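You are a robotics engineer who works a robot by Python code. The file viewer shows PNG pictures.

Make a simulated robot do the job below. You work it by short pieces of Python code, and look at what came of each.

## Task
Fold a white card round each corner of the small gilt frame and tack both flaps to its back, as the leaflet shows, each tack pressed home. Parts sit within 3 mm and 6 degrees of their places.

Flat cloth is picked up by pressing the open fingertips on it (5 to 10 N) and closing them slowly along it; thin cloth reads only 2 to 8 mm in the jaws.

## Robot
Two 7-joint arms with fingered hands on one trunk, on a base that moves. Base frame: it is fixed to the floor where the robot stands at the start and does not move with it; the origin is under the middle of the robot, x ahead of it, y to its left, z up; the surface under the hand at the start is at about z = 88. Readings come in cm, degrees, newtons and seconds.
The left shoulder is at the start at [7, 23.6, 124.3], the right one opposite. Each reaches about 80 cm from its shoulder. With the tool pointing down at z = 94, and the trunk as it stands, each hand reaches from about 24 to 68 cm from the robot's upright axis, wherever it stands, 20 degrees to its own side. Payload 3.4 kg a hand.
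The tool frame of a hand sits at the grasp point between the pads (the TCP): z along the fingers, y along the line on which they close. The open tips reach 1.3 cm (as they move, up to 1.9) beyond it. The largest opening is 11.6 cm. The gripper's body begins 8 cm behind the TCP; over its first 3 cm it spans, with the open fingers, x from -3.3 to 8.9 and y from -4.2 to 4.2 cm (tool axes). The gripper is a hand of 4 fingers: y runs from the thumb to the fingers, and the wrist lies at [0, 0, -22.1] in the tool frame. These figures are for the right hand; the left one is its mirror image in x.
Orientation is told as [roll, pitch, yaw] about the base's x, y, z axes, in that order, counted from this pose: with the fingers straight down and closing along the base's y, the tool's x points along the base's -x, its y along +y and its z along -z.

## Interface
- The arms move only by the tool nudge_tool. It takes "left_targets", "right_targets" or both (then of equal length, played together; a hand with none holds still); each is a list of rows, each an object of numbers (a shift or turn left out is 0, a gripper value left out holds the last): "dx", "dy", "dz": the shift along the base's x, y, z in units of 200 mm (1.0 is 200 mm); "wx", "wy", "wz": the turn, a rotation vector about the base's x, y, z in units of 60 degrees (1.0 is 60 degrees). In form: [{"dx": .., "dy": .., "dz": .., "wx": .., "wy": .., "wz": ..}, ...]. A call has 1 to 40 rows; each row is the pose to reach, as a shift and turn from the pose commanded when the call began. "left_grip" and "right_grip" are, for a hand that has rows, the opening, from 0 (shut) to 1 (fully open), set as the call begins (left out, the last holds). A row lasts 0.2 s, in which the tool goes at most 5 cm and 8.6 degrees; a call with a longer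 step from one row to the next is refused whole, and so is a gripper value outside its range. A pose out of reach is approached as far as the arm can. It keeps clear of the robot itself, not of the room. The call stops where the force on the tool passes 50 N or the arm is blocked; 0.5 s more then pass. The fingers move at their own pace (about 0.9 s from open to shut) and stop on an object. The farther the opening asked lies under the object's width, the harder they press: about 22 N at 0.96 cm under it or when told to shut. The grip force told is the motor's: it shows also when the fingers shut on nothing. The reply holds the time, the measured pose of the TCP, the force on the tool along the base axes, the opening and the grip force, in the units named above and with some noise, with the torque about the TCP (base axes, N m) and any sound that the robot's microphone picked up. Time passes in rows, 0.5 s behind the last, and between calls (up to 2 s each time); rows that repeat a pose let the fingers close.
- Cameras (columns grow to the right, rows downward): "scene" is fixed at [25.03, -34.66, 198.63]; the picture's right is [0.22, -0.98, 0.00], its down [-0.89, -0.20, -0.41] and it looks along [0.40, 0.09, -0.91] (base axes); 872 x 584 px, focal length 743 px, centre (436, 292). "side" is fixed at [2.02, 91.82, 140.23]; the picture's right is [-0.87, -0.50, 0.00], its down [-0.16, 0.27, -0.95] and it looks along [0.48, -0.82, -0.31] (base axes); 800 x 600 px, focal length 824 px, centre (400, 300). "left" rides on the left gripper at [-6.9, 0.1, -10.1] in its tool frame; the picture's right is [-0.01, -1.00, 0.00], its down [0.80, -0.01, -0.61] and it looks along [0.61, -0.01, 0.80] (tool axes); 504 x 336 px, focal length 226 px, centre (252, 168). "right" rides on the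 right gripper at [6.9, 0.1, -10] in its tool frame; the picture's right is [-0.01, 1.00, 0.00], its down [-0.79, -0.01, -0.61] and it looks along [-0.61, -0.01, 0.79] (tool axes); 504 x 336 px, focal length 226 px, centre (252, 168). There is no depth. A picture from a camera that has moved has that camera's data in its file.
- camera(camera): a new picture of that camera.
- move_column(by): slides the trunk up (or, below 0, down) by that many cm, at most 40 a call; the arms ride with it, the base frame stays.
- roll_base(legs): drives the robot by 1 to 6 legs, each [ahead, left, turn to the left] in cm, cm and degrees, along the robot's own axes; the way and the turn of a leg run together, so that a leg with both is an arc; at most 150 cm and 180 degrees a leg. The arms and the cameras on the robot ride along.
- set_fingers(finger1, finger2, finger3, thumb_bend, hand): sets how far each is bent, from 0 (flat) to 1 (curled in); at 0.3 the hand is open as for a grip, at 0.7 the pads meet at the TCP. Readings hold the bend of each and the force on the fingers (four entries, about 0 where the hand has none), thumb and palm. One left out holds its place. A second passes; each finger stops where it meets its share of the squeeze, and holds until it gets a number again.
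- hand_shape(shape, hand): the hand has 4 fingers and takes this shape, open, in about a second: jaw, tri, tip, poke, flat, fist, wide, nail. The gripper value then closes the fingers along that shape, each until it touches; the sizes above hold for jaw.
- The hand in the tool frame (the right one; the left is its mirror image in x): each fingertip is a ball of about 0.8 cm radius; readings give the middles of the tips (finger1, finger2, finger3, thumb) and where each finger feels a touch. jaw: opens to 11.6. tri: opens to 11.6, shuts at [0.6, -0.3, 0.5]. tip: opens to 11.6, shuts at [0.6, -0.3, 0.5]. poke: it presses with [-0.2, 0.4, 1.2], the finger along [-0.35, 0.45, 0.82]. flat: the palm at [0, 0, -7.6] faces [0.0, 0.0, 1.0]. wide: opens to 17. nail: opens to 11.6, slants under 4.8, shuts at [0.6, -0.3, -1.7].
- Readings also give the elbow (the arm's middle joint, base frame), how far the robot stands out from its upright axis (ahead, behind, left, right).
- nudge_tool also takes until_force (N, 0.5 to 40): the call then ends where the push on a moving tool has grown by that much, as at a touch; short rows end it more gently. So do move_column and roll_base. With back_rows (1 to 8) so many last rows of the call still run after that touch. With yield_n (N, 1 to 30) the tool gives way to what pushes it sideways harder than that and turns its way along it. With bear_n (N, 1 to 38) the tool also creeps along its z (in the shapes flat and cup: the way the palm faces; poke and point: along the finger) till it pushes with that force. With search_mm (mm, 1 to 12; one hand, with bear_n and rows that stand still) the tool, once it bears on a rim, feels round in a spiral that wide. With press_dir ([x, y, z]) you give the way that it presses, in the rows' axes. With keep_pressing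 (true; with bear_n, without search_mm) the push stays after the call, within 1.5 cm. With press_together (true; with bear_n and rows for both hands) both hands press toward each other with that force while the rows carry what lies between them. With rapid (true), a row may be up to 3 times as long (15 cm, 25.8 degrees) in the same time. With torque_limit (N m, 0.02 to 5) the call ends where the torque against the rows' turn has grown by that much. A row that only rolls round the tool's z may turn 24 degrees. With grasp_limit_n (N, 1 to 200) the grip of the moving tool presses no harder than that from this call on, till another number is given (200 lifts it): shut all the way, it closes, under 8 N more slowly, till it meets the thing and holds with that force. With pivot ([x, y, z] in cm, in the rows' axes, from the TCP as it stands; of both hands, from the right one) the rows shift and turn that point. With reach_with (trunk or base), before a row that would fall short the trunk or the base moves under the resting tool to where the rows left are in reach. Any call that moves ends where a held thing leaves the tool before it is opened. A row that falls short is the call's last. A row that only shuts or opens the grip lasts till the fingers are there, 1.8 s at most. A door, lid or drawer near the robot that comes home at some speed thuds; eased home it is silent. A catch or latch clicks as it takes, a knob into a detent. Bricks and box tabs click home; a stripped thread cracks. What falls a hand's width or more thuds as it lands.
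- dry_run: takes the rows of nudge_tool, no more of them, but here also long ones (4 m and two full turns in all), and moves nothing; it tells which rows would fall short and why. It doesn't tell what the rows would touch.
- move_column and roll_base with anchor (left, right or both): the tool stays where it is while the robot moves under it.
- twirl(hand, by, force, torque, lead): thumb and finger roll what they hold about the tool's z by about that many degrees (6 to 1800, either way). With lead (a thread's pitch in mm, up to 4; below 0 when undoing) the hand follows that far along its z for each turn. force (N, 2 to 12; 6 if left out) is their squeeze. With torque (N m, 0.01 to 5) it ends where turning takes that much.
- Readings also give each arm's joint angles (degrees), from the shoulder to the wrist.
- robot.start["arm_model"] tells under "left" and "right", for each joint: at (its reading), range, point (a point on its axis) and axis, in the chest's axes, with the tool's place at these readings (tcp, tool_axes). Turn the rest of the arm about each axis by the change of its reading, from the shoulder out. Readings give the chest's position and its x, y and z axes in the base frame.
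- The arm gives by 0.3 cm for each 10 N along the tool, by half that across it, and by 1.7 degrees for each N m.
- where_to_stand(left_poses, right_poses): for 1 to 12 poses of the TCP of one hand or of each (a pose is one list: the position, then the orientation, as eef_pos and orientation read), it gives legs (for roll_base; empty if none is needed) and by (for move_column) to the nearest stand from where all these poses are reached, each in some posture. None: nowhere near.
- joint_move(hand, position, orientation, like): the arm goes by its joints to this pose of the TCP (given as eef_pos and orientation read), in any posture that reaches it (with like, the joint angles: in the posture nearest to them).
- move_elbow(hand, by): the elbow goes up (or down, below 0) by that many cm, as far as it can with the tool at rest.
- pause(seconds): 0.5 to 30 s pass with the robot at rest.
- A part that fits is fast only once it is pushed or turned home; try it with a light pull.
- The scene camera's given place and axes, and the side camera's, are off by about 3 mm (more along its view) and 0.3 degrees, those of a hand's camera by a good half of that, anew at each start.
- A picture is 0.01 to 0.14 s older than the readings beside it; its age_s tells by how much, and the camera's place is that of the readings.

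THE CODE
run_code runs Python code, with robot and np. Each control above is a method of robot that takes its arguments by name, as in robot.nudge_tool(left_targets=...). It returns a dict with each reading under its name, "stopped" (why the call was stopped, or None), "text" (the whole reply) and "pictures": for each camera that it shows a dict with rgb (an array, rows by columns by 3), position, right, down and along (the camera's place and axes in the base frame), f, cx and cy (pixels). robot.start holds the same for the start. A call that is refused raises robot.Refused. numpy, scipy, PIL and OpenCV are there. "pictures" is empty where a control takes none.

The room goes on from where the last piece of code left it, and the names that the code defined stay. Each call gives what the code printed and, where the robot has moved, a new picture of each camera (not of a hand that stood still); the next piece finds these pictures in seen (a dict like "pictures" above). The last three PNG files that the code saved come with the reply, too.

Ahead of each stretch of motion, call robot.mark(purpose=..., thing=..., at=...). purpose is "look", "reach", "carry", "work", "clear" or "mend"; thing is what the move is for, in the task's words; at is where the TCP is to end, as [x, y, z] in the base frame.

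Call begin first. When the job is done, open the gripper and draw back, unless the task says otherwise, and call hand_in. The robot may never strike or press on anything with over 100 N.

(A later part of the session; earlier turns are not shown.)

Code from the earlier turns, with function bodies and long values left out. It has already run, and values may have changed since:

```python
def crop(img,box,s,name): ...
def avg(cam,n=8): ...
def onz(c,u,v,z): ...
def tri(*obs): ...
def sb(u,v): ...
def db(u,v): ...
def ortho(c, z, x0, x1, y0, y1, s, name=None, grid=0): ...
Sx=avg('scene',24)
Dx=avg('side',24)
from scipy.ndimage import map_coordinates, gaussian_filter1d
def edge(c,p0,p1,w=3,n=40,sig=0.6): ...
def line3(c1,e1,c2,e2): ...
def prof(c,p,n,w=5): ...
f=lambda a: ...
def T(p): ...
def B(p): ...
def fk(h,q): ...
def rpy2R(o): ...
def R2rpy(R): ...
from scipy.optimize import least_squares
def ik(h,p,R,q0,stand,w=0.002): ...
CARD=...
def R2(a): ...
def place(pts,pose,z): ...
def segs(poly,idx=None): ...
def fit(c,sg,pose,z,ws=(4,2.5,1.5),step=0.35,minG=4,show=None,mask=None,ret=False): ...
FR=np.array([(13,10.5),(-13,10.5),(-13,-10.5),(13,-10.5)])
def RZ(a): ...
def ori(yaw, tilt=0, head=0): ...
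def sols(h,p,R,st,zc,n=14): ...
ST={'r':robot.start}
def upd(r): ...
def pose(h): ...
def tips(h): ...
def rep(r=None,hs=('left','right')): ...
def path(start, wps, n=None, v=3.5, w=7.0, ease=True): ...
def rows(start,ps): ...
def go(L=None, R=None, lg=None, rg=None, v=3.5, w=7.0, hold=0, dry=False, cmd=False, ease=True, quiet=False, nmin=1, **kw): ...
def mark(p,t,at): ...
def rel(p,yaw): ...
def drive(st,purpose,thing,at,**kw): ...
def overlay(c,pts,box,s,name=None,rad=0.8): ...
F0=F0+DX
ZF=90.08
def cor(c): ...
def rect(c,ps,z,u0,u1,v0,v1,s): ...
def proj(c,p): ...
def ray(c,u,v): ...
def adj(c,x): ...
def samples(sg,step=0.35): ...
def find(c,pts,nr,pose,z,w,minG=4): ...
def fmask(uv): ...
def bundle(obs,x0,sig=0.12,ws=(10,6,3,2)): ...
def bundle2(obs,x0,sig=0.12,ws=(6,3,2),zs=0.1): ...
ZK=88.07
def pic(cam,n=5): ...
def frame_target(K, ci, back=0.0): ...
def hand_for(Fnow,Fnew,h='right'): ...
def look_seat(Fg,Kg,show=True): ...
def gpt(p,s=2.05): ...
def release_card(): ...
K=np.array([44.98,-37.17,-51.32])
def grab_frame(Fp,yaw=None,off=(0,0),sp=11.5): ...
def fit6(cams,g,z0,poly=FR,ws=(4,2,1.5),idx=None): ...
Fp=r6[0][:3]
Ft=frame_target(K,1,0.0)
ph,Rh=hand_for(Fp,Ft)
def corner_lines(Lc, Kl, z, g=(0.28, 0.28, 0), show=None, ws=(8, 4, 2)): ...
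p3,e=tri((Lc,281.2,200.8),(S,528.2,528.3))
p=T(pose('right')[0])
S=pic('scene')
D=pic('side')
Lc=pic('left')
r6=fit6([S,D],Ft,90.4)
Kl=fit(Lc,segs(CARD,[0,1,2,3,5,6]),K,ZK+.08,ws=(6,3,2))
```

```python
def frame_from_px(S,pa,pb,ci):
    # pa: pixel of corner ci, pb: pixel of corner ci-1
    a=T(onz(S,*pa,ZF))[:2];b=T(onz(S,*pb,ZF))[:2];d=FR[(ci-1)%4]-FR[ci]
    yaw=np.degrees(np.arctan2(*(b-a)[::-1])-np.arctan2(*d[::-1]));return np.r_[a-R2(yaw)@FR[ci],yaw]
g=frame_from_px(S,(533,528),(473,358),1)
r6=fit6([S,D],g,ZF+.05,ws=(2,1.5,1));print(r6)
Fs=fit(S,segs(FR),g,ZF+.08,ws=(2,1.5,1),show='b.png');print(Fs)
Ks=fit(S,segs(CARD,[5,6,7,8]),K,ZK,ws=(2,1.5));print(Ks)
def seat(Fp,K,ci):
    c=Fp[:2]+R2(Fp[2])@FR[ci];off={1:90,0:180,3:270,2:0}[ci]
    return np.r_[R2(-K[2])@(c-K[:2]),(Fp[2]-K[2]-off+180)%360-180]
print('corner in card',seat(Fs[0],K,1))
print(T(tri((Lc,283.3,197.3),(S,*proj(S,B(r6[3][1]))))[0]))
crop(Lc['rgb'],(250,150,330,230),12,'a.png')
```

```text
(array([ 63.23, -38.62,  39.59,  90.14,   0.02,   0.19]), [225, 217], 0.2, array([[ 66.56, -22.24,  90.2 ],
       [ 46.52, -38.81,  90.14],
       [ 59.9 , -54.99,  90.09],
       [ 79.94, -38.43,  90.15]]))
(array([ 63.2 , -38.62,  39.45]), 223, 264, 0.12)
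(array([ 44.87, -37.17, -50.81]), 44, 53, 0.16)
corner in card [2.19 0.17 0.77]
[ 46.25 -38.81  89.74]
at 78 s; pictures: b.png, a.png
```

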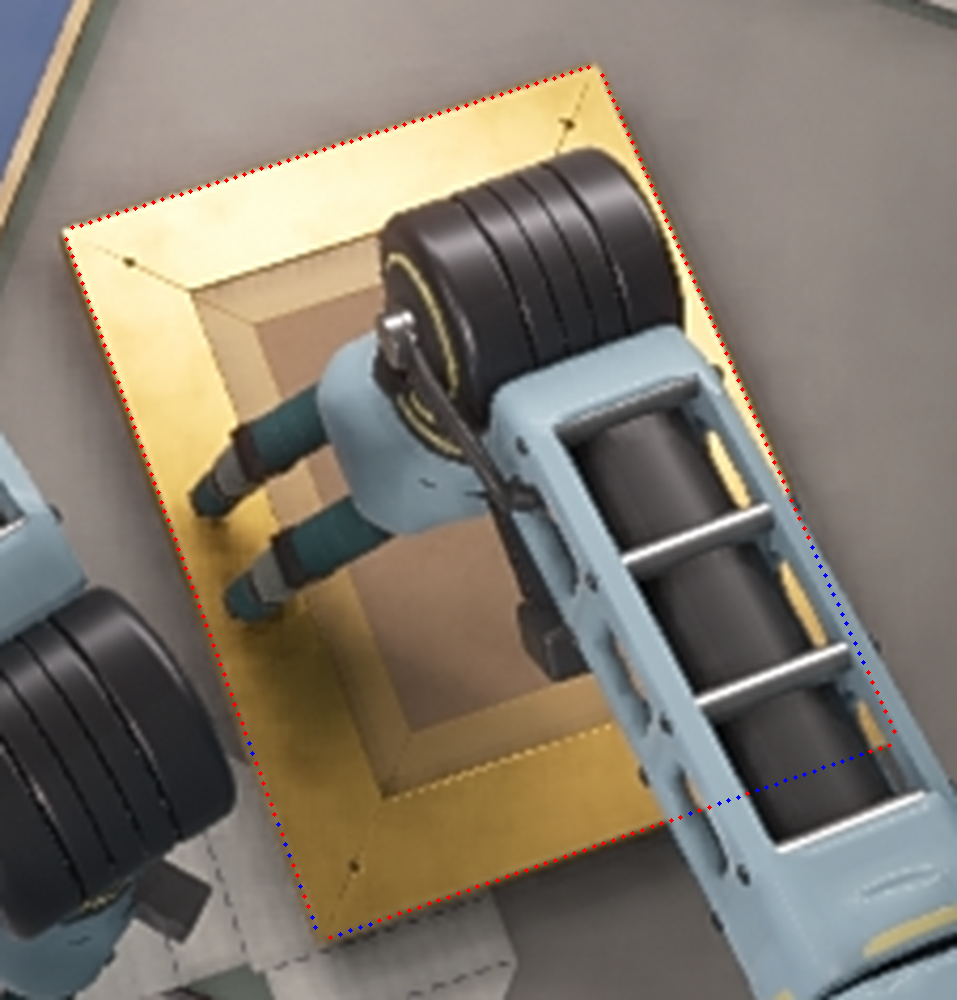

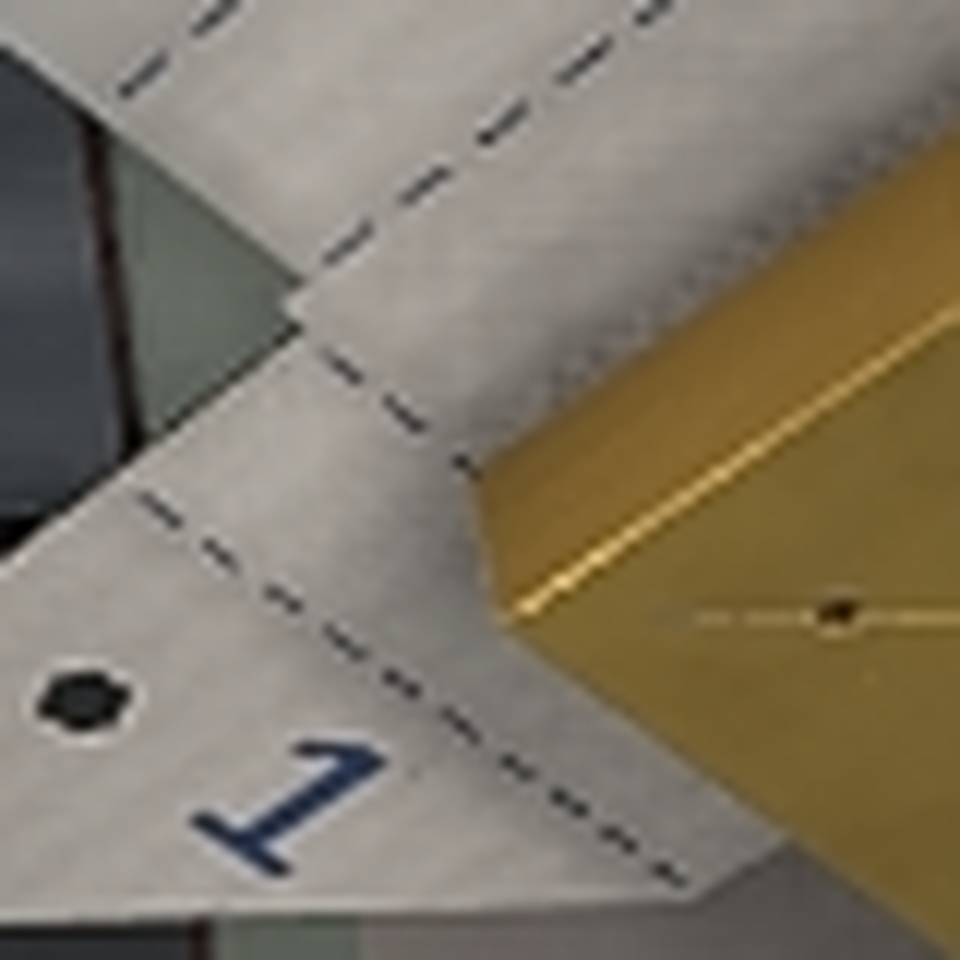

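```python
Fp=Fs[0]
print('corner via left cam',T(onz(Lc,291.9,202.3,90.14)),T(tri((Lc,291.9,202.3),(S,*proj(S,B(r6[3][1]))))[0]))
def CK(u,v,z,K_=None):
    K_=K if K_ is None else K_;return np.r_[K_[:2]+R2(K_[2])@[u,v],z]
def pin_pose(z,op=7.0):
    c=CK(-2.65,4.35,z);c[:2]-=R2(K[2]+45)@[op/2+0.8,0];return c,ori(K[2]+135)
pr=T(pose('right')[0])
mark('mend','white card',pin_pose(89.4)[0])
go([pin_pose(92),pin_pose(90.0)],[(pr+[0,0,0.5],None),((Fp[0],Fp[1],92.0),ori(Fp[2])),((Fp[0],Fp[1],91.5),ori(Fp[2]))],lg=7.0,rg=10.3,v=2.0)
go([pin_pose(88.8)],v=0.3,ease=False,until_force=4,cmd=True);print(tips('left'),ST['r'].get('left_touch'))
```

```text
corner via left cam [ 46.69 -39.13  90.14] [ 46.56 -38.79  90.44]
t 79.8 stopped None base [15.67, -17.33, -33.2] chest z 123.97 []
left T [ 42.48 -31.96  90.09] rpy [ 0.  -0.1 83.2] F [-0.6 -0.9 -0.7] w 6.98 gf 0.0 ff [0.0, 0.0, 0.0, 0.1, 0.0, 0.0] elbow [ 58.   -5.9 113.6] q [69.2, 8.5, -95.5, 109.0, -112.3, 88.9, 119.6]
right T [ 63.24 -38.51  91.49] rpy [-0.2  0.1 39.6] F [0.2 0.5 0.3] w 10.29 gf 0.0 ff [0.0, 0.0, 0.0, 0.1, 0.0, 0.0] elbow [ 37.4 -53.9 119.4] q [80.8, 14.2, -95.6, 74.9, -97.1, 80.2, 87.6]
t 81.3 stopped stopped in row 5 (left hand): the force on the tool changed by as much as was asked; the commanded pose now lies on the row's line, as far along as the tool got base [15.67, -17.33, -33.2] chest z 123.97 []
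left T [ 42.56 -31.89  89.44] rpy [-0.2  0.  83.2] F [-0.2  0.4  1.6] w 6.98 gf 0.0 ff [0.0, 0.1, 1.6, 0.0, 0.0, 0.0] elbow [ 58.   -5.8 113.6] q [68.8, 8.6, -96.2, 108.7, -113.1, 88.3, 119.5]
clock: 81.3
[[ 38.56 -29.45  88.9 ]
 [ 38.06 -33.25  88.92]
 [ 46.63 -34.33  89.01]
 [ 47.03 -30.55  88.98]] [None, None, [1.77, -4.67, 1.29], None]
at 81 s; pictures: scene, right, left, side
```

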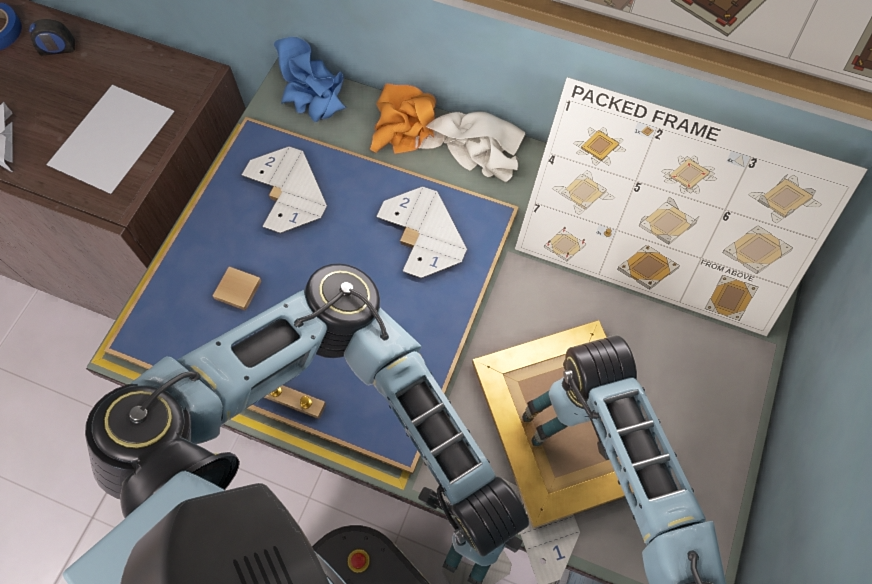

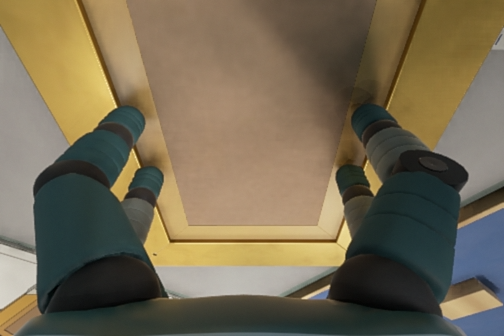

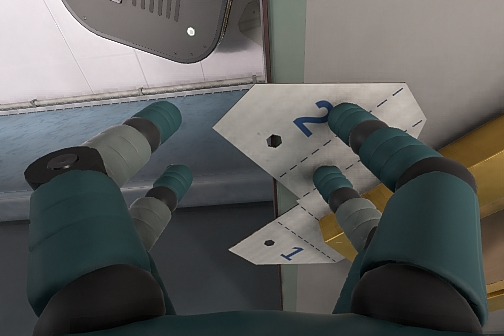

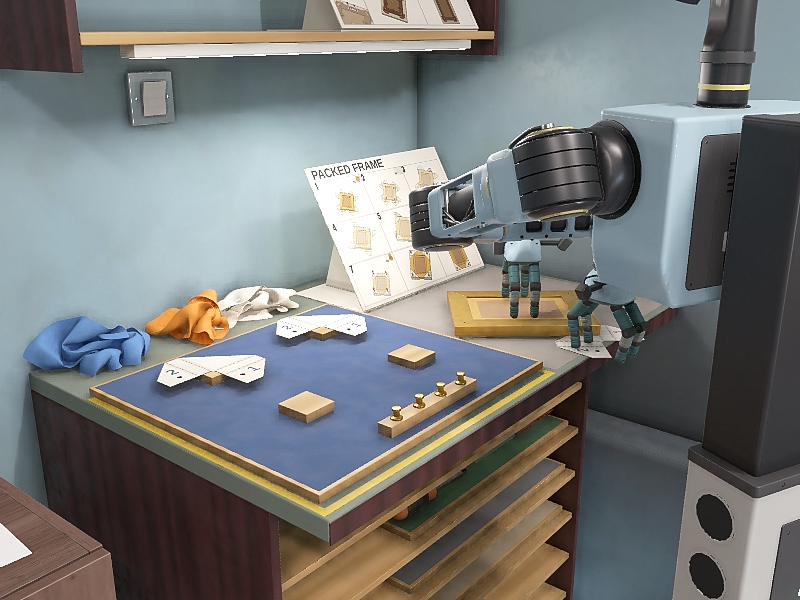

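```python
pl=T(pose('left')[0])
mark('mend','gilt frame',(Fp[0],Fp[1],91))
go([(pl+[0,0,-0.25],None)],[((Fp[0],Fp[1],90.95),ori(Fp[2]))],v=0.35,ease=False)
L10=pic('left');S10=pic('scene')
ZK=88.15
Kl=fit(L10,segs(CARD,[0,1,2,3,5,6,7]),K,ZK,ws=(8,4,2),mask=lambda uv:(uv[:,0]<312)|(uv[:,1]<95)|(uv[:,1]>258));print(Kl)
crop(L10['rgb'],(280,190,380,280),10,'a.png');crop(S10['rgb'],(500,490,600,584),10,'b.png')
```

```text
t 82.3 stopped None base [15.67, -17.33, -33.2] chest z 123.99 []
left T [ 42.51 -31.87  89.39] rpy [-0.5  0.2 83.3] F [-1.9 -0.3  5.9] w 6.98 gf 0.1 ff [0.0, 0.1, 3.7, 0.0, 2.0, 0.1] elbow [ 57.8  -5.9 113.6] q [68.8, 8.5, -96.3, 108.7, -113.4, 88.3, 119.5]
right T [ 63.2  -38.62  91.14] rpy [ 0.   0.  39.4] F [2.  0.  3.9] w 10.32 gf 0.1 ff [1.1, 1.5, 0.4, 0.0, 0.6, 0.0] elbow [ 37.3 -53.9 119.2] q [80.3, 14.2, -95.7, 74.4, -97.2, 79.7, 87.3]
(array([ 45.15, -37.19, -51.04]), 95, 100, 0.22)
at 82 s; pictures: scene, right, side, a.png, b.png
```

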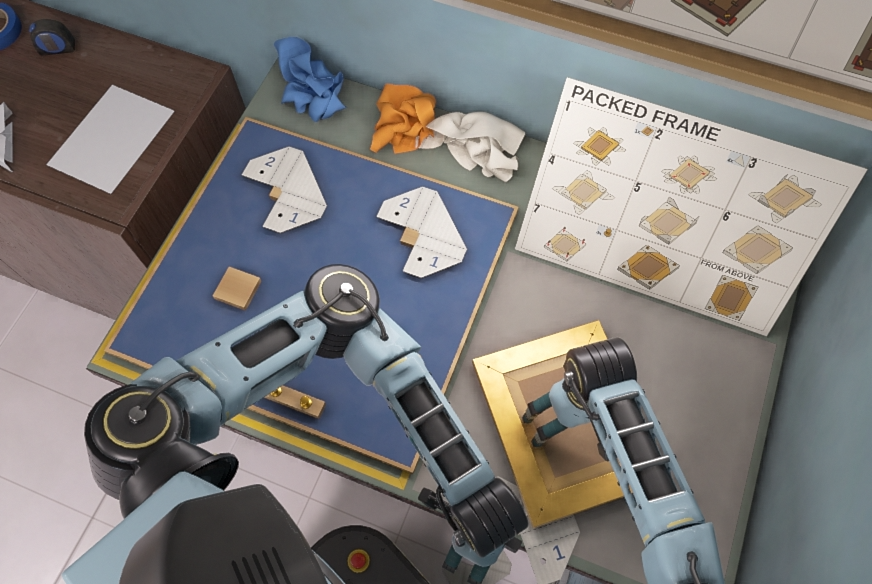

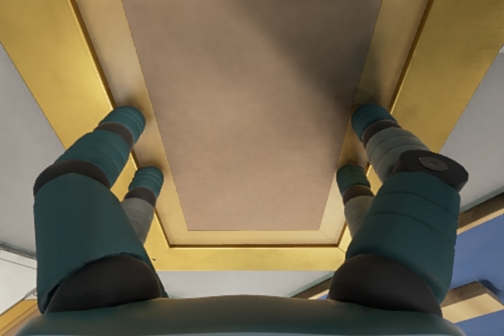

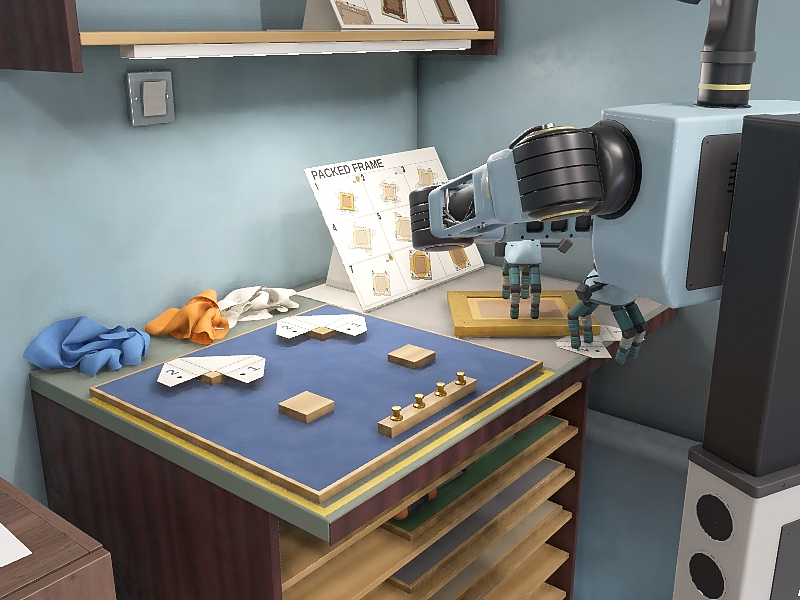

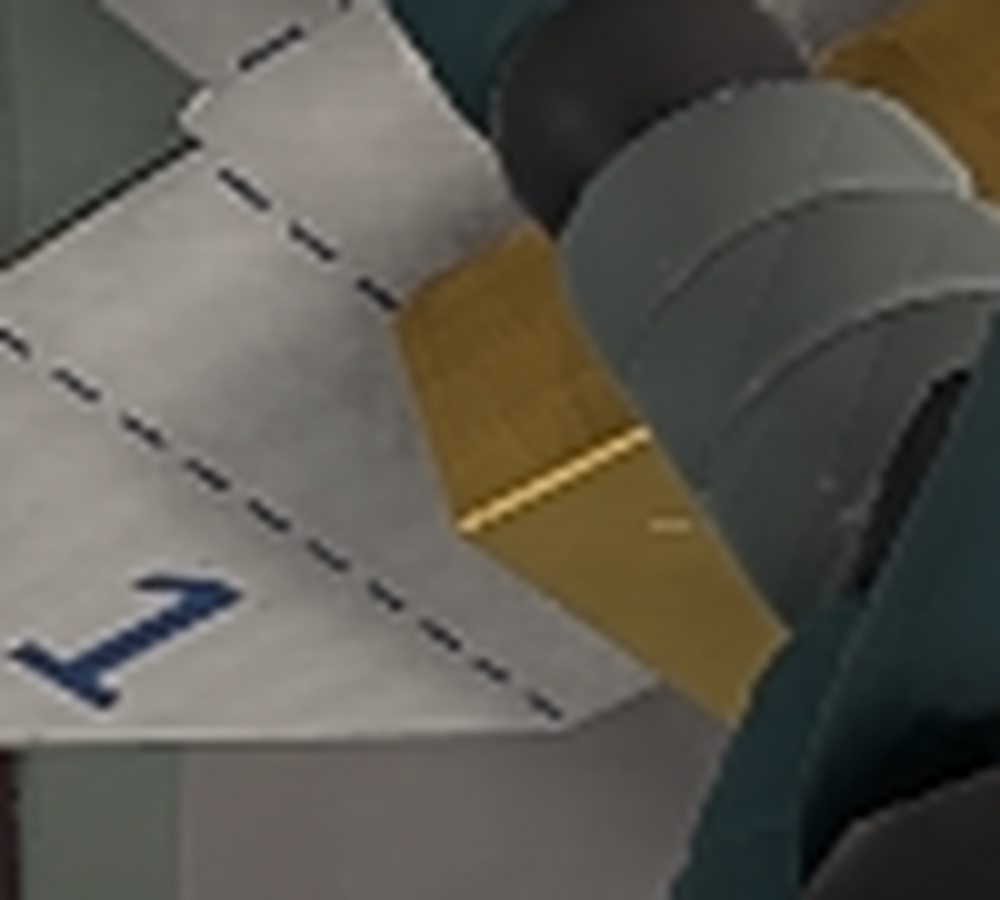

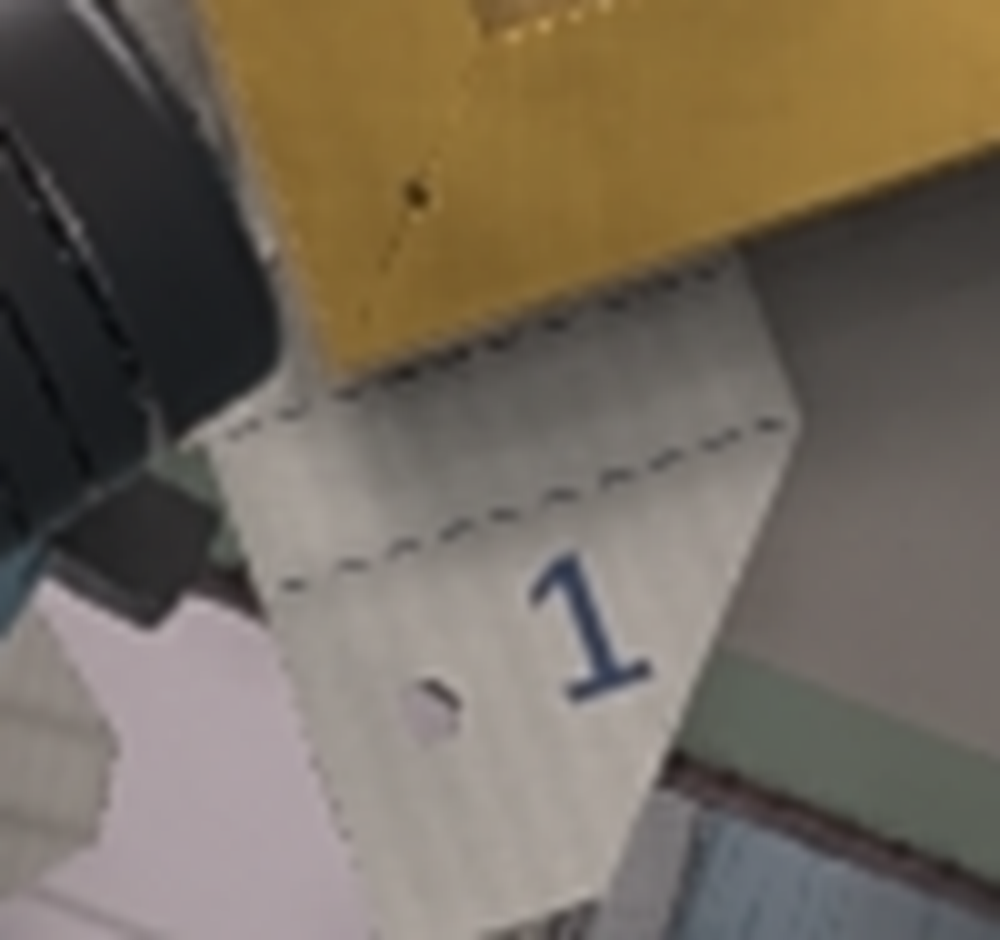

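```python
def inK(p,K_): p=T(p);return np.r_[R2(-K_[2])@(p[:2]-K_[:2]),p[2]]
Ks=np.array([44.90,-37.15,-51.3])
print('card hole1',inK(onz(S10,543.2,560.8,ZK),Ks),'frame hole',inK(onz(S10,541.7,509.3,90.2),Ks),'corner',inK(onz(S10,533.3,527.4,90.2),Ks))
Klw=np.array([45.08,-37.21,-51.28])
for z in (90.1,90.2,90.3,90.4): print(z,inK(onz(L10,325.7,242.7,z),Kl[0]),inK(onz(Lc,291.9,202.3,z),Klw))
print('bottom',inK(onz(L10,319.4,221.5,88.55),Kl[0]),inK(onz(Lc,289.5,190.0,88.55),Klw))
```

```text
card hole1 [ 2.26 -4.3  88.15] frame hole [ 4.17  2.15 90.2 ] corner [ 2.18  0.2  90.2 ]
90.1 [ 2.63 -0.03 90.1 ] [ 2.54  0.04 90.1 ]
90.2 [ 2.48  0.04 90.2 ] [ 2.45  0.09 90.2 ]
90.3 [ 2.34  0.1  90.3 ] [ 2.36  0.15 90.3 ]
90.4 [ 2.2   0.16 90.4 ] [ 2.27  0.2  90.4 ]
bottom [ 2.37  0.12 88.55] [ 2.38  0.15 88.55]
at 82 s; pictures: none, as the robot has not moved
```

```python
def corner_move(Fp,ci,duv,dyaw,K_):
    c=Fp[:2]+R2(Fp[2])@FR[ci]+R2(K_[2])@np.array(duv);yaw=Fp[2]+dyaw
    return np.r_[c-R2(yaw)@FR[ci],yaw]
go(None,[(T(pose('right')[0]),None)],rg=11.45,hold=1,quiet=True)
Fn=corner_move(Fp,1,(-1.95,0.1),-0.7,K);ph,Rh=hand_for(Fp,Fn)
mark('mend','gilt frame',ph)
go(None,[(ph,Rh)],v=0.5,bear_n=3);rep(hs=['left'])
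L10=pic('left');S10=pic('scene')
Kl=fit(L10,segs(CARD,[0,1,2,3,5,6]),K,ZK,ws=(8,4,2),mask=lambda uv:(uv[:,0]<300)|(uv[:,1]<95));print(Kl)
Fs=fit(S10,segs(FR),Fn,90.18,ws=(3,1.5,1));print(Fs,seat(Fs[0],Ks,1))
crop(L10['rgb'],(270,180,370,270),10,'a.png');crop(S10['rgb'],(500,490,600,584),10,'b.png')
```

```text
t 85.5 stopped None base [15.67, -17.33, -33.2] chest z 123.97 []
right T [ 62.1  -37.42  91.22] rpy [ 0.3  0.1 38.8] F [ 1.5 -3.1  5.5] w 11.43 gf 0.1 ff [14.3, 17.2, 10.0, 0.0, 17.1, 0.0] elbow [ 36.8 -54.5 119. ] q [80.3, 14.7, -95.8, 78.2, -97.5, 80.1, 91.1]
t 85.5 stopped None base [15.67, -17.33, -33.2] chest z 123.97 [('heard', 'thud, thud')]
left T [ 42.61 -32.07  89.4 ] rpy [-0.5 -0.1 83.2] F [ 0.5 -0.3  6.1] w 6.94 gf 0.1 ff [0.1, 0.1, 2.6, 0.0, 3.7, 0.0] elbow [ 58.2  -5.9 113.5] q [68.9, 8.3, -96.4, 108.6, -113.4, 88.5, 119.7]
(array([ 45.05, -37.15, -51.33]), 76, 81, 0.27)
(array([ 62.23, -37.52,  39.02]), 196, 264, 0.1) [0.69 0.24 0.32]
at 86 s; pictures: scene, right, side, a.png, b.png
```

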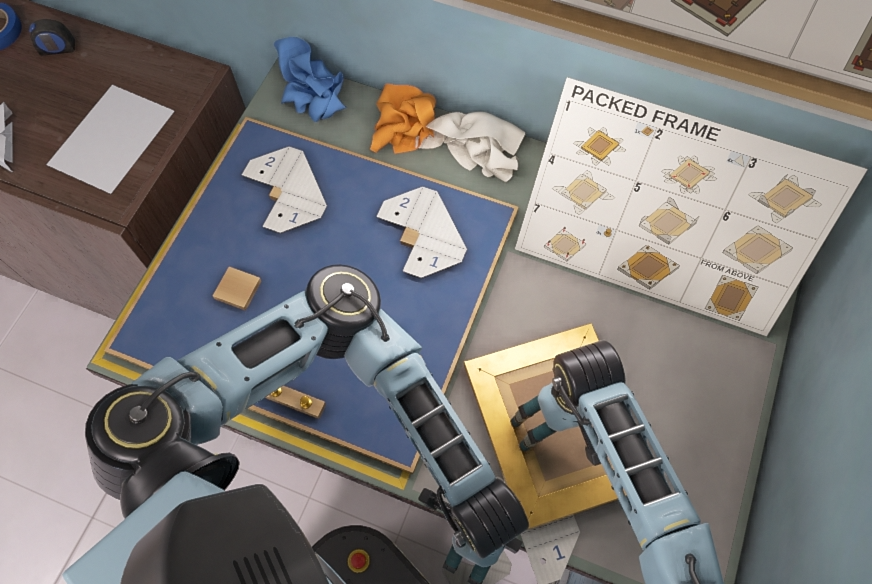

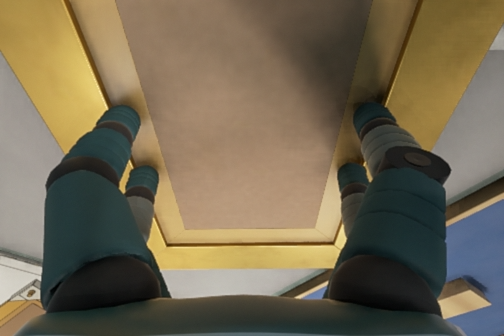

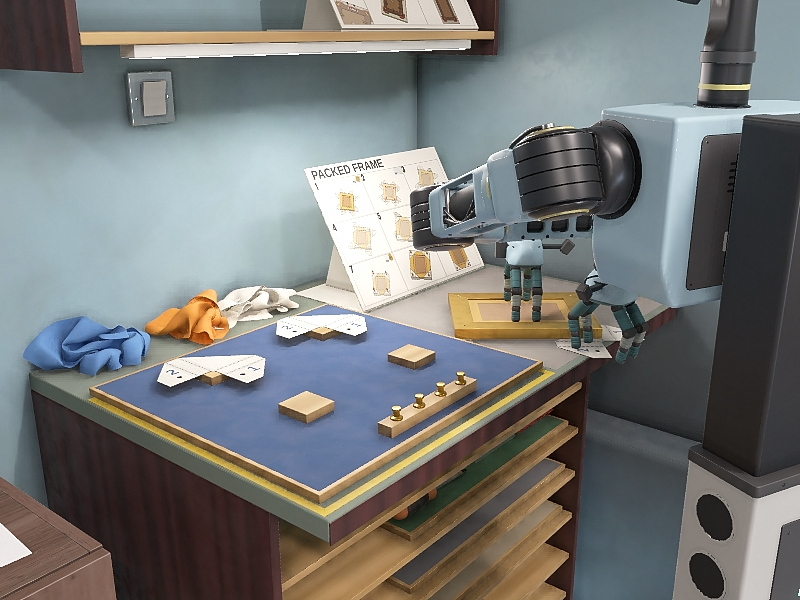

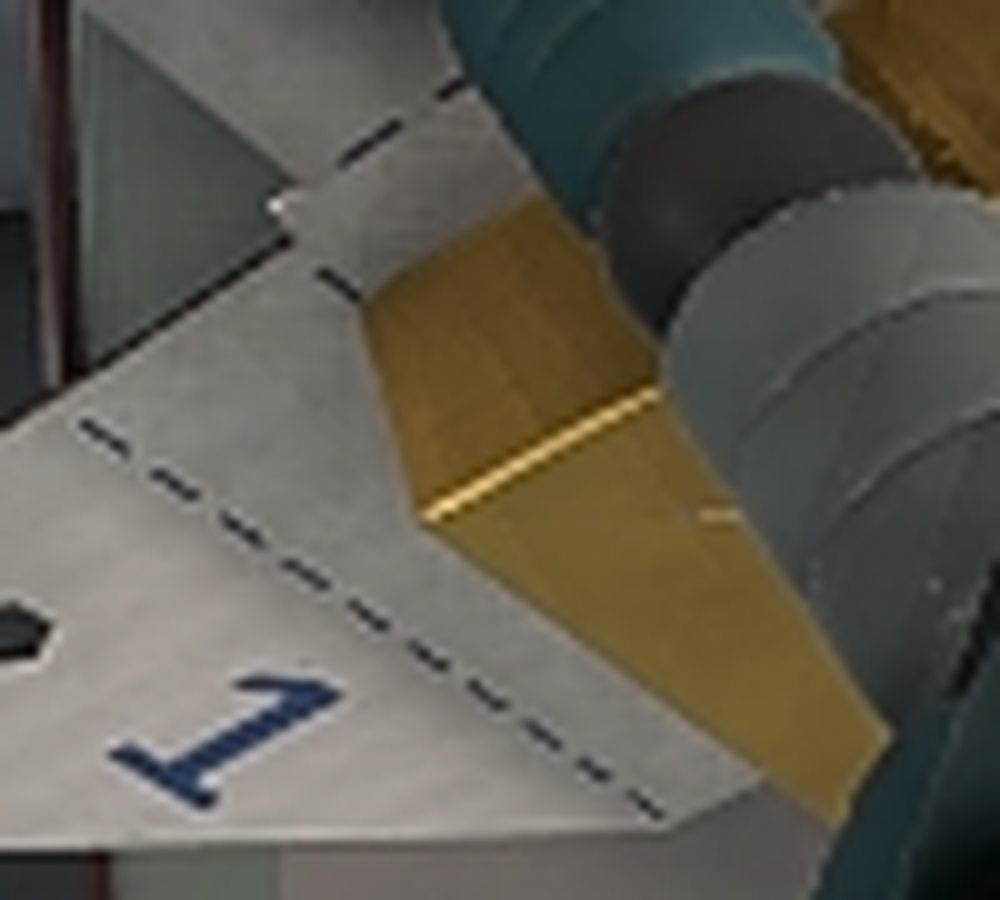

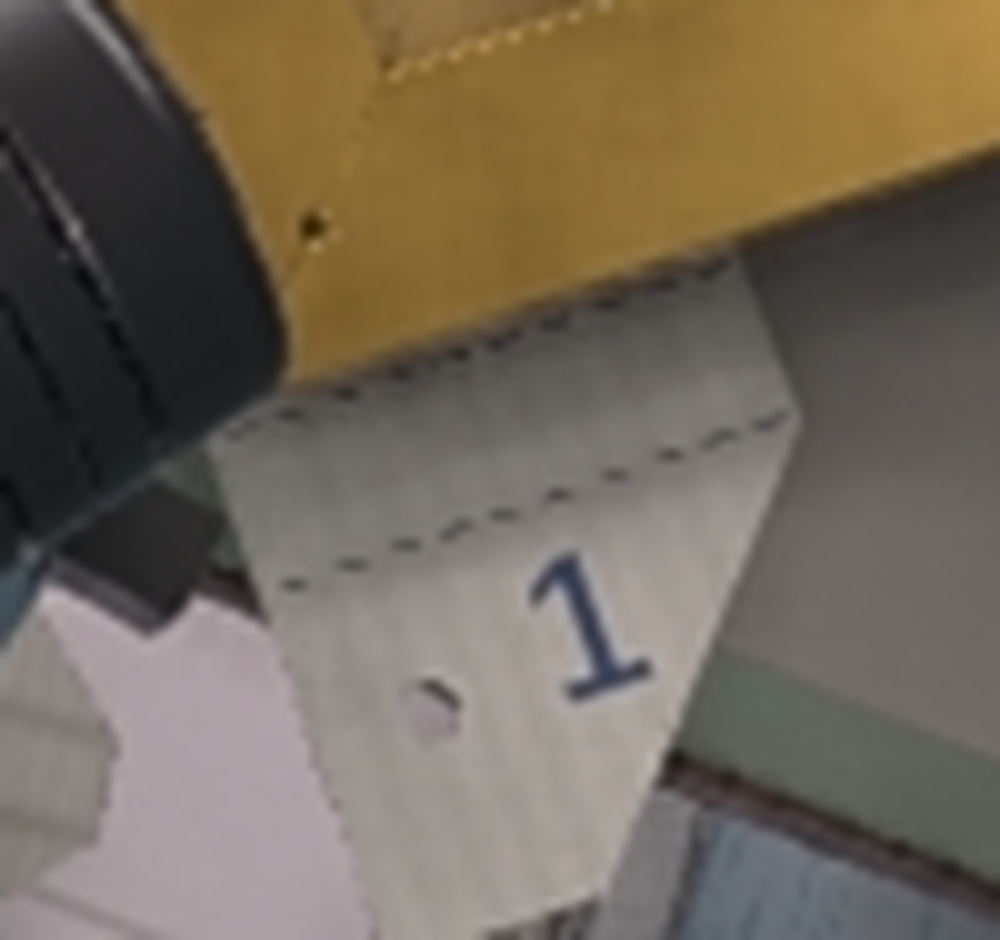

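```python
def upd(r):
    if 'left_eef_pos' in r or 'right_eef_pos' in r:
        q={k:v for k,v in ST['r'].items() if k!='heard' and 'touch' not in k and 'mean' not in k};q.update(r);ST['r']=q
    return r
print(inK(onz(L10,312.0,232.3,90.3),Kl[0]),inK(onz(S10,531.2,512.7,90.2),Ks))
Fp=Fs[0];Fn=corner_move(Fp,1,(-0.47,0.07),-0.3,K);ph,Rh=hand_for(Fp,Fn)
go(None,[(ph,Rh)],v=0.2,bear_n=3)
L10=pic('left');S10=pic('scene')
Fs=fit(S10,segs(FR),Fn,90.18,ws=(3,1.5,1));print(Fs,seat(Fs[0],Ks,1))
Kl=fit(L10,segs(CARD,[0,1,2,3,5,6]),K,ZK,ws=(8,4,2),mask=lambda uv:(uv[:,0]<300)|(uv[:,1]<95));print(Kl)
crop(L10['rgb'],(270,180,370,270),10,'a.png');crop(S10['rgb'],(500,490,600,584),10,'b.png')
```

```text
[ 0.75  0.21 90.3 ] [ 2.59  2.16 90.2 ]
t 87.4 stopped None base [15.67, -17.33, -33.2] chest z 123.97 []
right T [ 61.93 -37.03  91.34] rpy [ 0.4  0.1 38.1] F [ 3.5 -2.8  5.6] w 11.47 gf 0.1 ff [23.3, 21.3, 12.7, 0.0, 26.8, 0.1] elbow [ 36.8 -54.5 119. ] q [80.3, 14.8, -95.8, 79.0, -97.5, 80.3, 92.3]
(array([ 61.96, -37.15,  38.68]), 200, 264, 0.1) [ 0.17  0.32 -0.02]
(array([ 45.01, -37.19, -50.79]), 76, 81, 0.21)
at 87 s; pictures: scene, right, side, a.png, b.png
```

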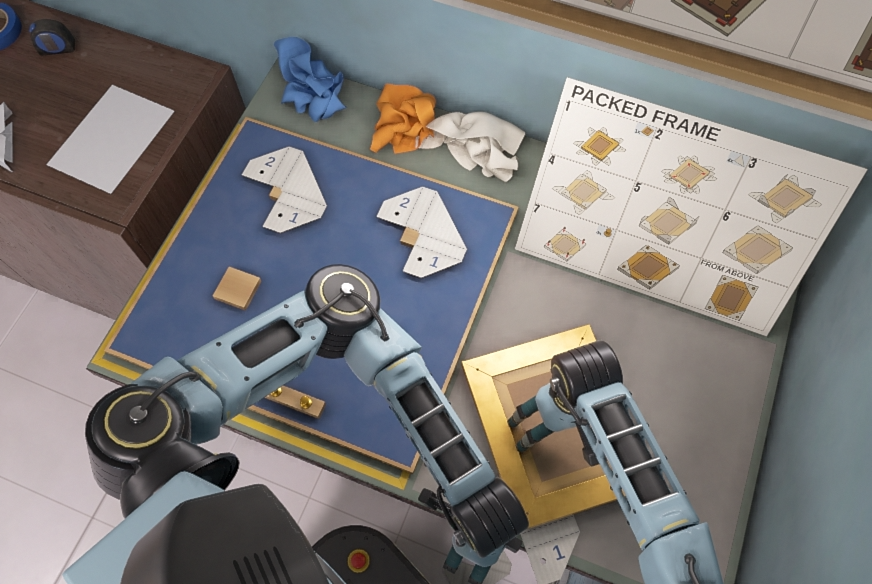

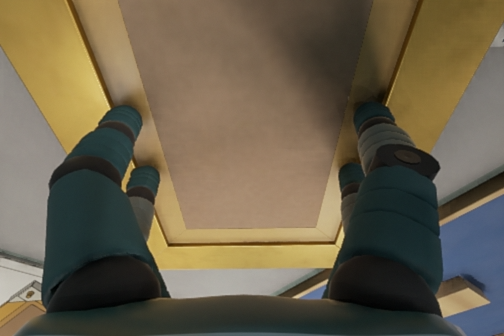

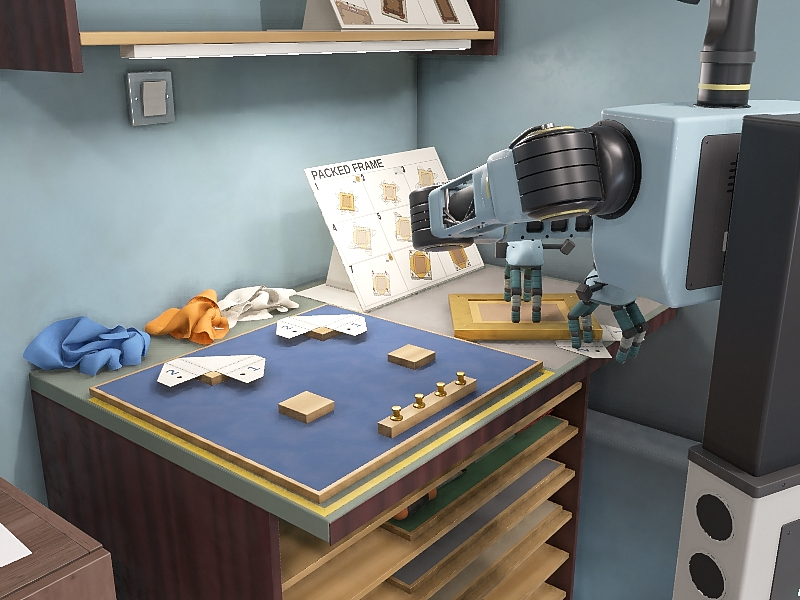

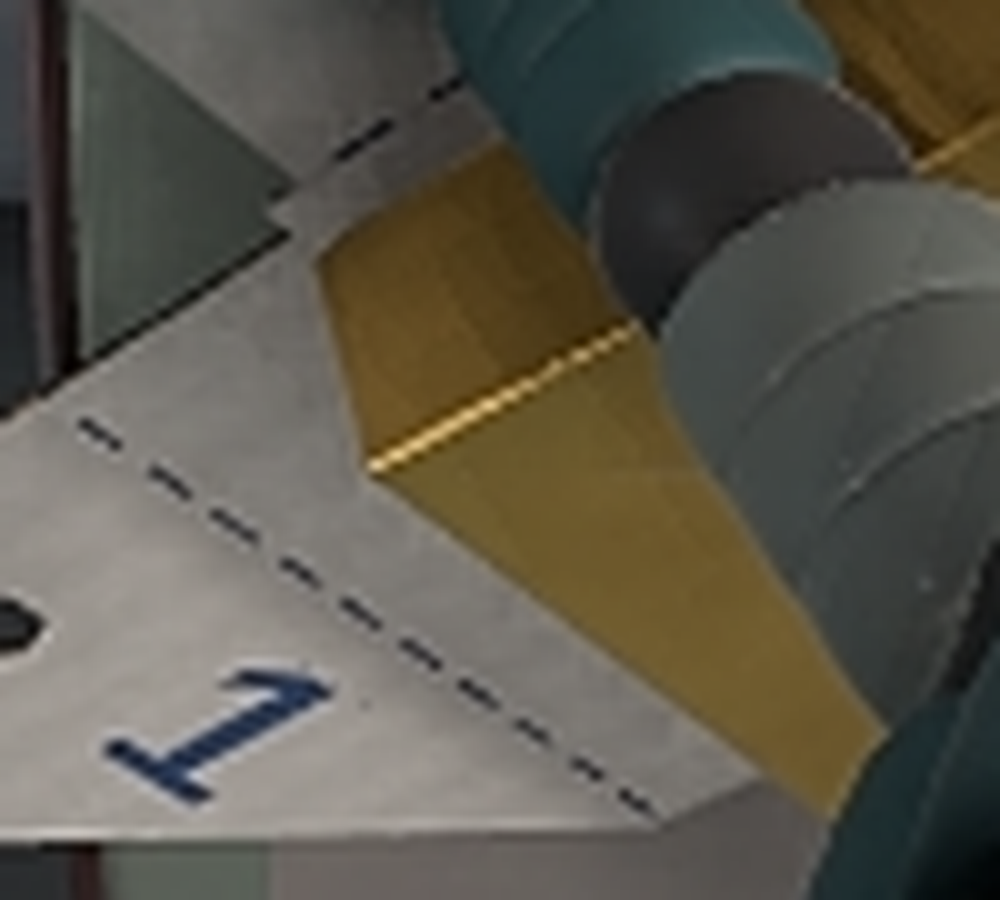

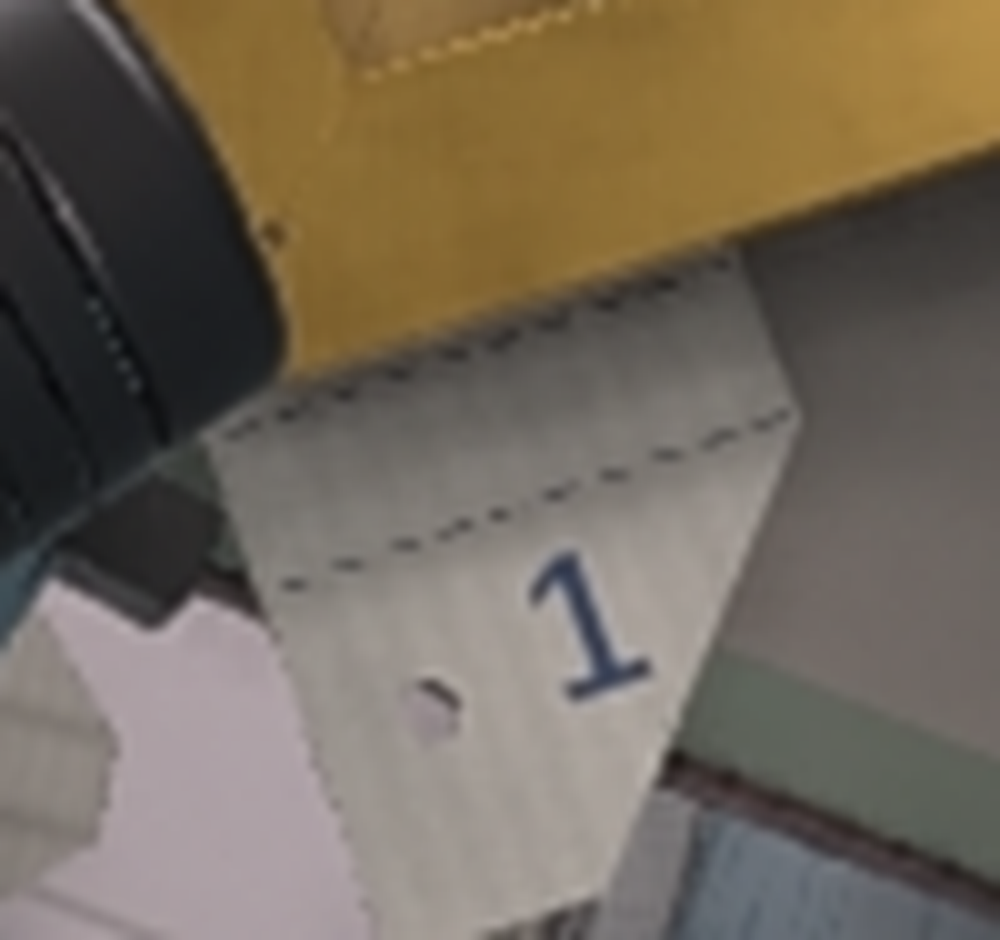

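```python
print(inK(onz(L10,306.6,227.2,90.3),Kl[0]),inK(onz(S10,527.3,513.5,90.2),Ks))
Fp=Fs[0]
mark('work','gilt frame',(Fp[0],Fp[1],91))
go(None,[(T(pose('right')[0]),None)],rg=10.6,quiet=True)
go(None,[(T(pose('right')[0]),None)],bear_n=7,keep_pressing=True,hold=3)
pl=T(pose('left')[0])
mark('reach','white card',(41,-33,95))
go([(pl+[0,0,3],None),((41,-33,96),None)])
r=upd(robot.hand_shape(shape='poke',hand='left'));rep(r);print(r['text'])
```

```text
[ 0.25  0.2  90.3 ] [ 2.03  2.22 90.2 ]
t 89.2 stopped stopped in row 1 (right hand): the held thing left the tool; the commanded pose is now the measured one base [15.67, -17.33, -33.2] chest z 123.96 []
right T [ 61.79 -36.9   91.11] rpy [ 0.1  0.1 38.4] F [ 0.3 -1.7  0.7] w 10.49 gf 0.1 ff [1.4, 0.2, 0.0, 0.1, 0.1, 0.1] elbow [ 37.  -54.5 119.1] q [80.4, 14.9, -96.0, 79.6, -97.8, 80.2, 92.7]
clock: 89.2
t 90.9 stopped None base [15.67, -17.32, -33.2] chest z 123.98 []
left T [ 41.07 -32.99  96.03] rpy [-0.3 -0.2 83.6] F [0.3 0.4 0.4] w 7.09 gf 0.1 ff [0.0, 0.0, 0.0, 0.2, 0.0, 0.0] elbow [ 58.   -8.1 116.4] q [73.6, 4.5, -89.1, 110.7, -105.9, 95.8, 123.6]
t 92.5 stopped None base [15.67, -17.33, -33.2] chest z 123.98 []
left T [ 41.04 -32.98  96.02] rpy [-0.3 -0.2 83.6] F [-0.2  0.2 -0.1] w 0.01 gf 0.1 ff [0.0, 0.1, 0.0, 0.0, 0.1, 0.0] elbow [ 57.8  -7.9 116.3] q [73.5, 4.5, -89.1, 110.7, -105.9, 95.8, 123.6]
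right T [ 61.82 -36.92  91.28] rpy [ 0.2  0.1 38.3] F [ 1.  -0.4  0.5] w 10.57 gf 0.0 ff [0.2, 0.0, 0.0, 0.1, 0.1, 0.0] elbow [ 37.4 -54.  119. ] q [80.4, 14.8, -95.9, 79.3, -97.7, 80.2, 92.7]
clock: 92.5
left_eef_pos: [35.55, -38.84, 96.02]
left_orientation: [-0.3, -0.2, 74.8]
left_wrist_force: [-0.2, 0.2, -0.1]
left_torque: [0.05, -0.02, 0.01]
left_gripper_width: 0.01
left_finger_force: 0.1
left_shape: poke
left_bend: [0.74, 0.73, 0.73, 0.27]
left_finger forces: [0.0, 0.1, 0.0, 0.0, 0.1, 0.0]
left_fingertips: [[-1.9, 1.14, -1.77], [1.92, 1.14, -1.99], [1.94, -1.23, -1.83], [-0.16, 0.33, 0.6]]
left_joint angles: [73.5, 4.5, -89.1, 110.7, -105.9, 95.8, 123.6]
left_elbow: [55.94, -16.6, 116.33]
right_eef_pos: [55.48, -45.89, 91.28]
right_orientation: [0.2, 0.1, 29.6]
right_wrist_force: [0.9, -0.5, 0.5]
right_torque: [0.02, 0.02, 0.01]
right_gripper_width: 10.57
right_finger_force: 0.0
right_shape: jaw
right_bend: [0.33, 0.33, 0.33, 0.34]
right_finger forces: [0.2, 0.0, 0.0, 0.1, 0.1, 0.0]
right_fingertips: [[1.81, 6.15, 0.44], [-1.87, 6.14, 0.55], [-1.95, -6.11, 0.57], [1.74, -6.17, 0.45]]
right_joint angles: [80.4, 14.8, -95.9, 79.3, -97.7, 80.2, 92.7]
right_elbow: [28.71, -59.02, 119.01]
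trunk travel left (down, up): [-74.6, 19.4]
robot x, y, heading: [15.67, -17.33, -33.2]
stands out: [56.3, 26.3, 29.7, 34.4]
chest position: [15.85, -17.68, 123.98]
chest axes: [[0.835, -0.5502, -0.0029], [0.5502, 0.835, 0.0003], [0.0023, -0.0019, 1.0]]
at 92 s; pictures: scene, right, left, side
```

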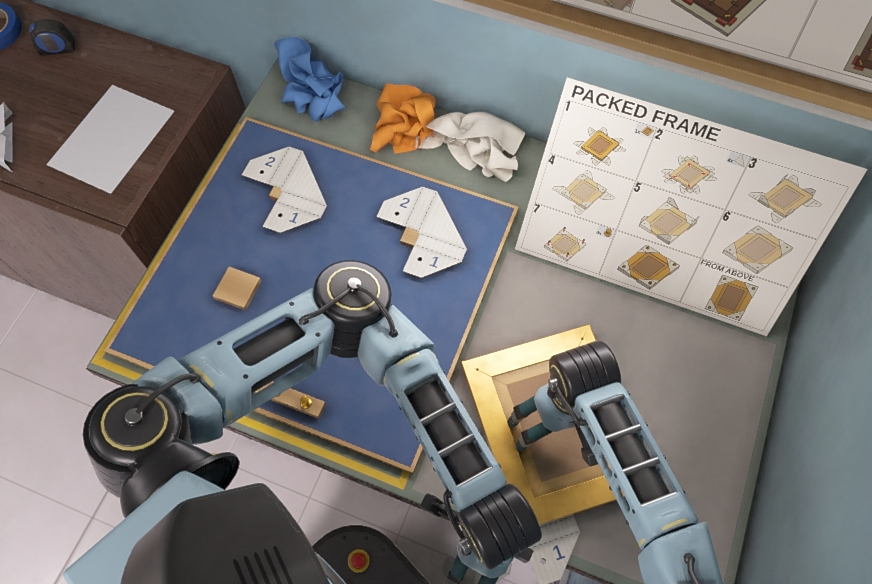

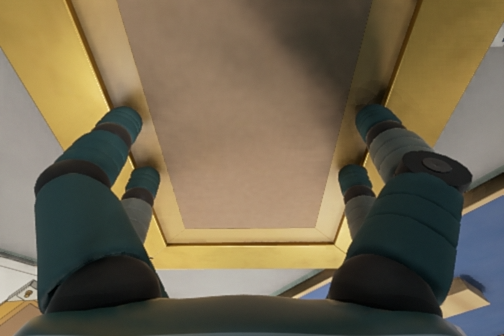

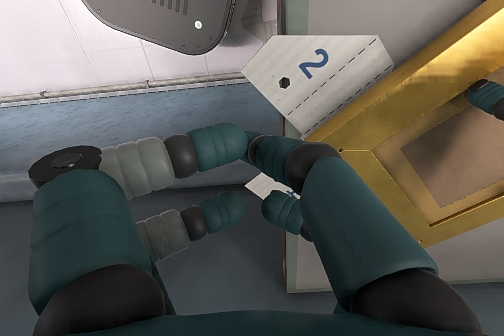

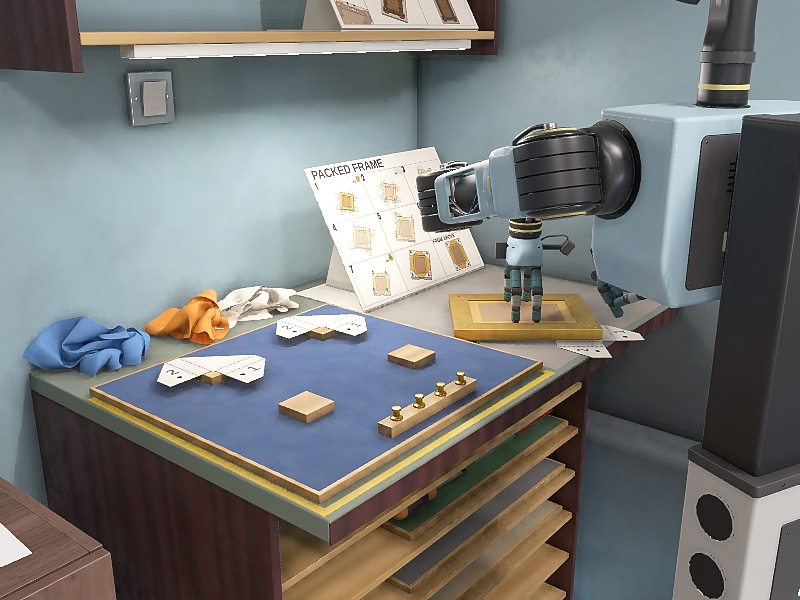

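```python
K=np.array([44.95,-37.17,-51.2])
F1TIP=np.array([-1.9,5.8,0.5])
def Rfold(): return ori(K[2]+90,33,K[2])
def ball(u,v,z,R=None,tip=None):
    R=Rfold() if R is None else R;tip=F1TIP if tip is None else tip
    return (CK(u,v,z)-T(R@tip),R)
W1=[(5.6,87.3),(5.2,89.2),(3.9,90.9),(2.4,92.2),(0.95,92.9),(-1.0,93.0),(-2.4,92.3),(-3.1,91.7)]
W2=[(6.8,87.3),(6.5,88.9),(5.4,90.6),(3.6,92.2),(2.2,92.9),(0.95,93.1),(-1.0,93.2),(-2.4,92.5),(-3.1,91.9)]
hold_p=CK(12.5,15,91.15);Rh=ori(K[2]+145)
pr=T(pose('right')[0])
Lw=[ball(-1.3,-5.6,91),ball(-1.3,-5.6,85.5),ball(1.0,-5.6,85.5)]+[ball(1.0,-r,z) for r,z in W1]
print(go(Lw,None,dry=True,v=4,w=8))
print(go([ball(-9,1.7,92),ball(-8.6,1.7,85.7),ball(-6.8,1.7,85.7)]+[ball(-r,1.7,z) for r,z in W2],None,dry=True,v=4,w=8))
mark('work','gilt frame',hold_p)
go(None,[(pr+[0,0,0.7],None),(hold_p+[0,0,0.8],Rh),(hold_p+[0,0,0.1],Rh)],rg=5.0,w=8)
go(None,[(T(pose('right')[0]),None)],bear_n=8,keep_pressing=True,hold=3)
```

```text
every row is in reach
left fingertips at the last pose, as now bent (base frame): [[43.4, -45.3, 96.2], [40.0, -47.0, 96.2], [41.0, -48.8, 97.5], [42.9, -47.8, 94.7]]
every row is in reach
left fingertips at the last pose, as now bent (base frame): [[43.2, -47.8, 96.4], [39.8, -49.6, 96.4], [40.9, -51.3, 97.7], [42.7, -50.3, 94.9]]
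t 95.0 stopped None base [15.67, -17.33, -33.2] chest z 123.99 []
right T [ 64.51 -37.47  91.28] rpy [-0.2 -0.3 94. ] F [0.1 0.5 1.7] w 5.02 gf 0.1 ff [1.6, 0.1, 0.1, 0.0, 0.1, 0.0] elbow [ 38.2 -52.6 119.3] q [81.0, 10.8, -96.3, 70.2, -95.7, 79.2, 31.9]
t 96.0 stopped None base [15.67, -17.33, -33.2] chest z 124.0 []
right T [ 64.48 -37.46  91.24] rpy [ 0.1  0.  94. ] F [ 0.8 -0.6  9.1] w 5.02 gf 0.1 ff [4.9, 4.6, 0.1, 0.0, 0.1, 0.1] elbow [ 38.3 -52.4 119.3] q [80.9, 10.4, -96.4, 69.5, -95.6, 79.4, 31.6]
at 96 s; pictures: scene, right, side
```

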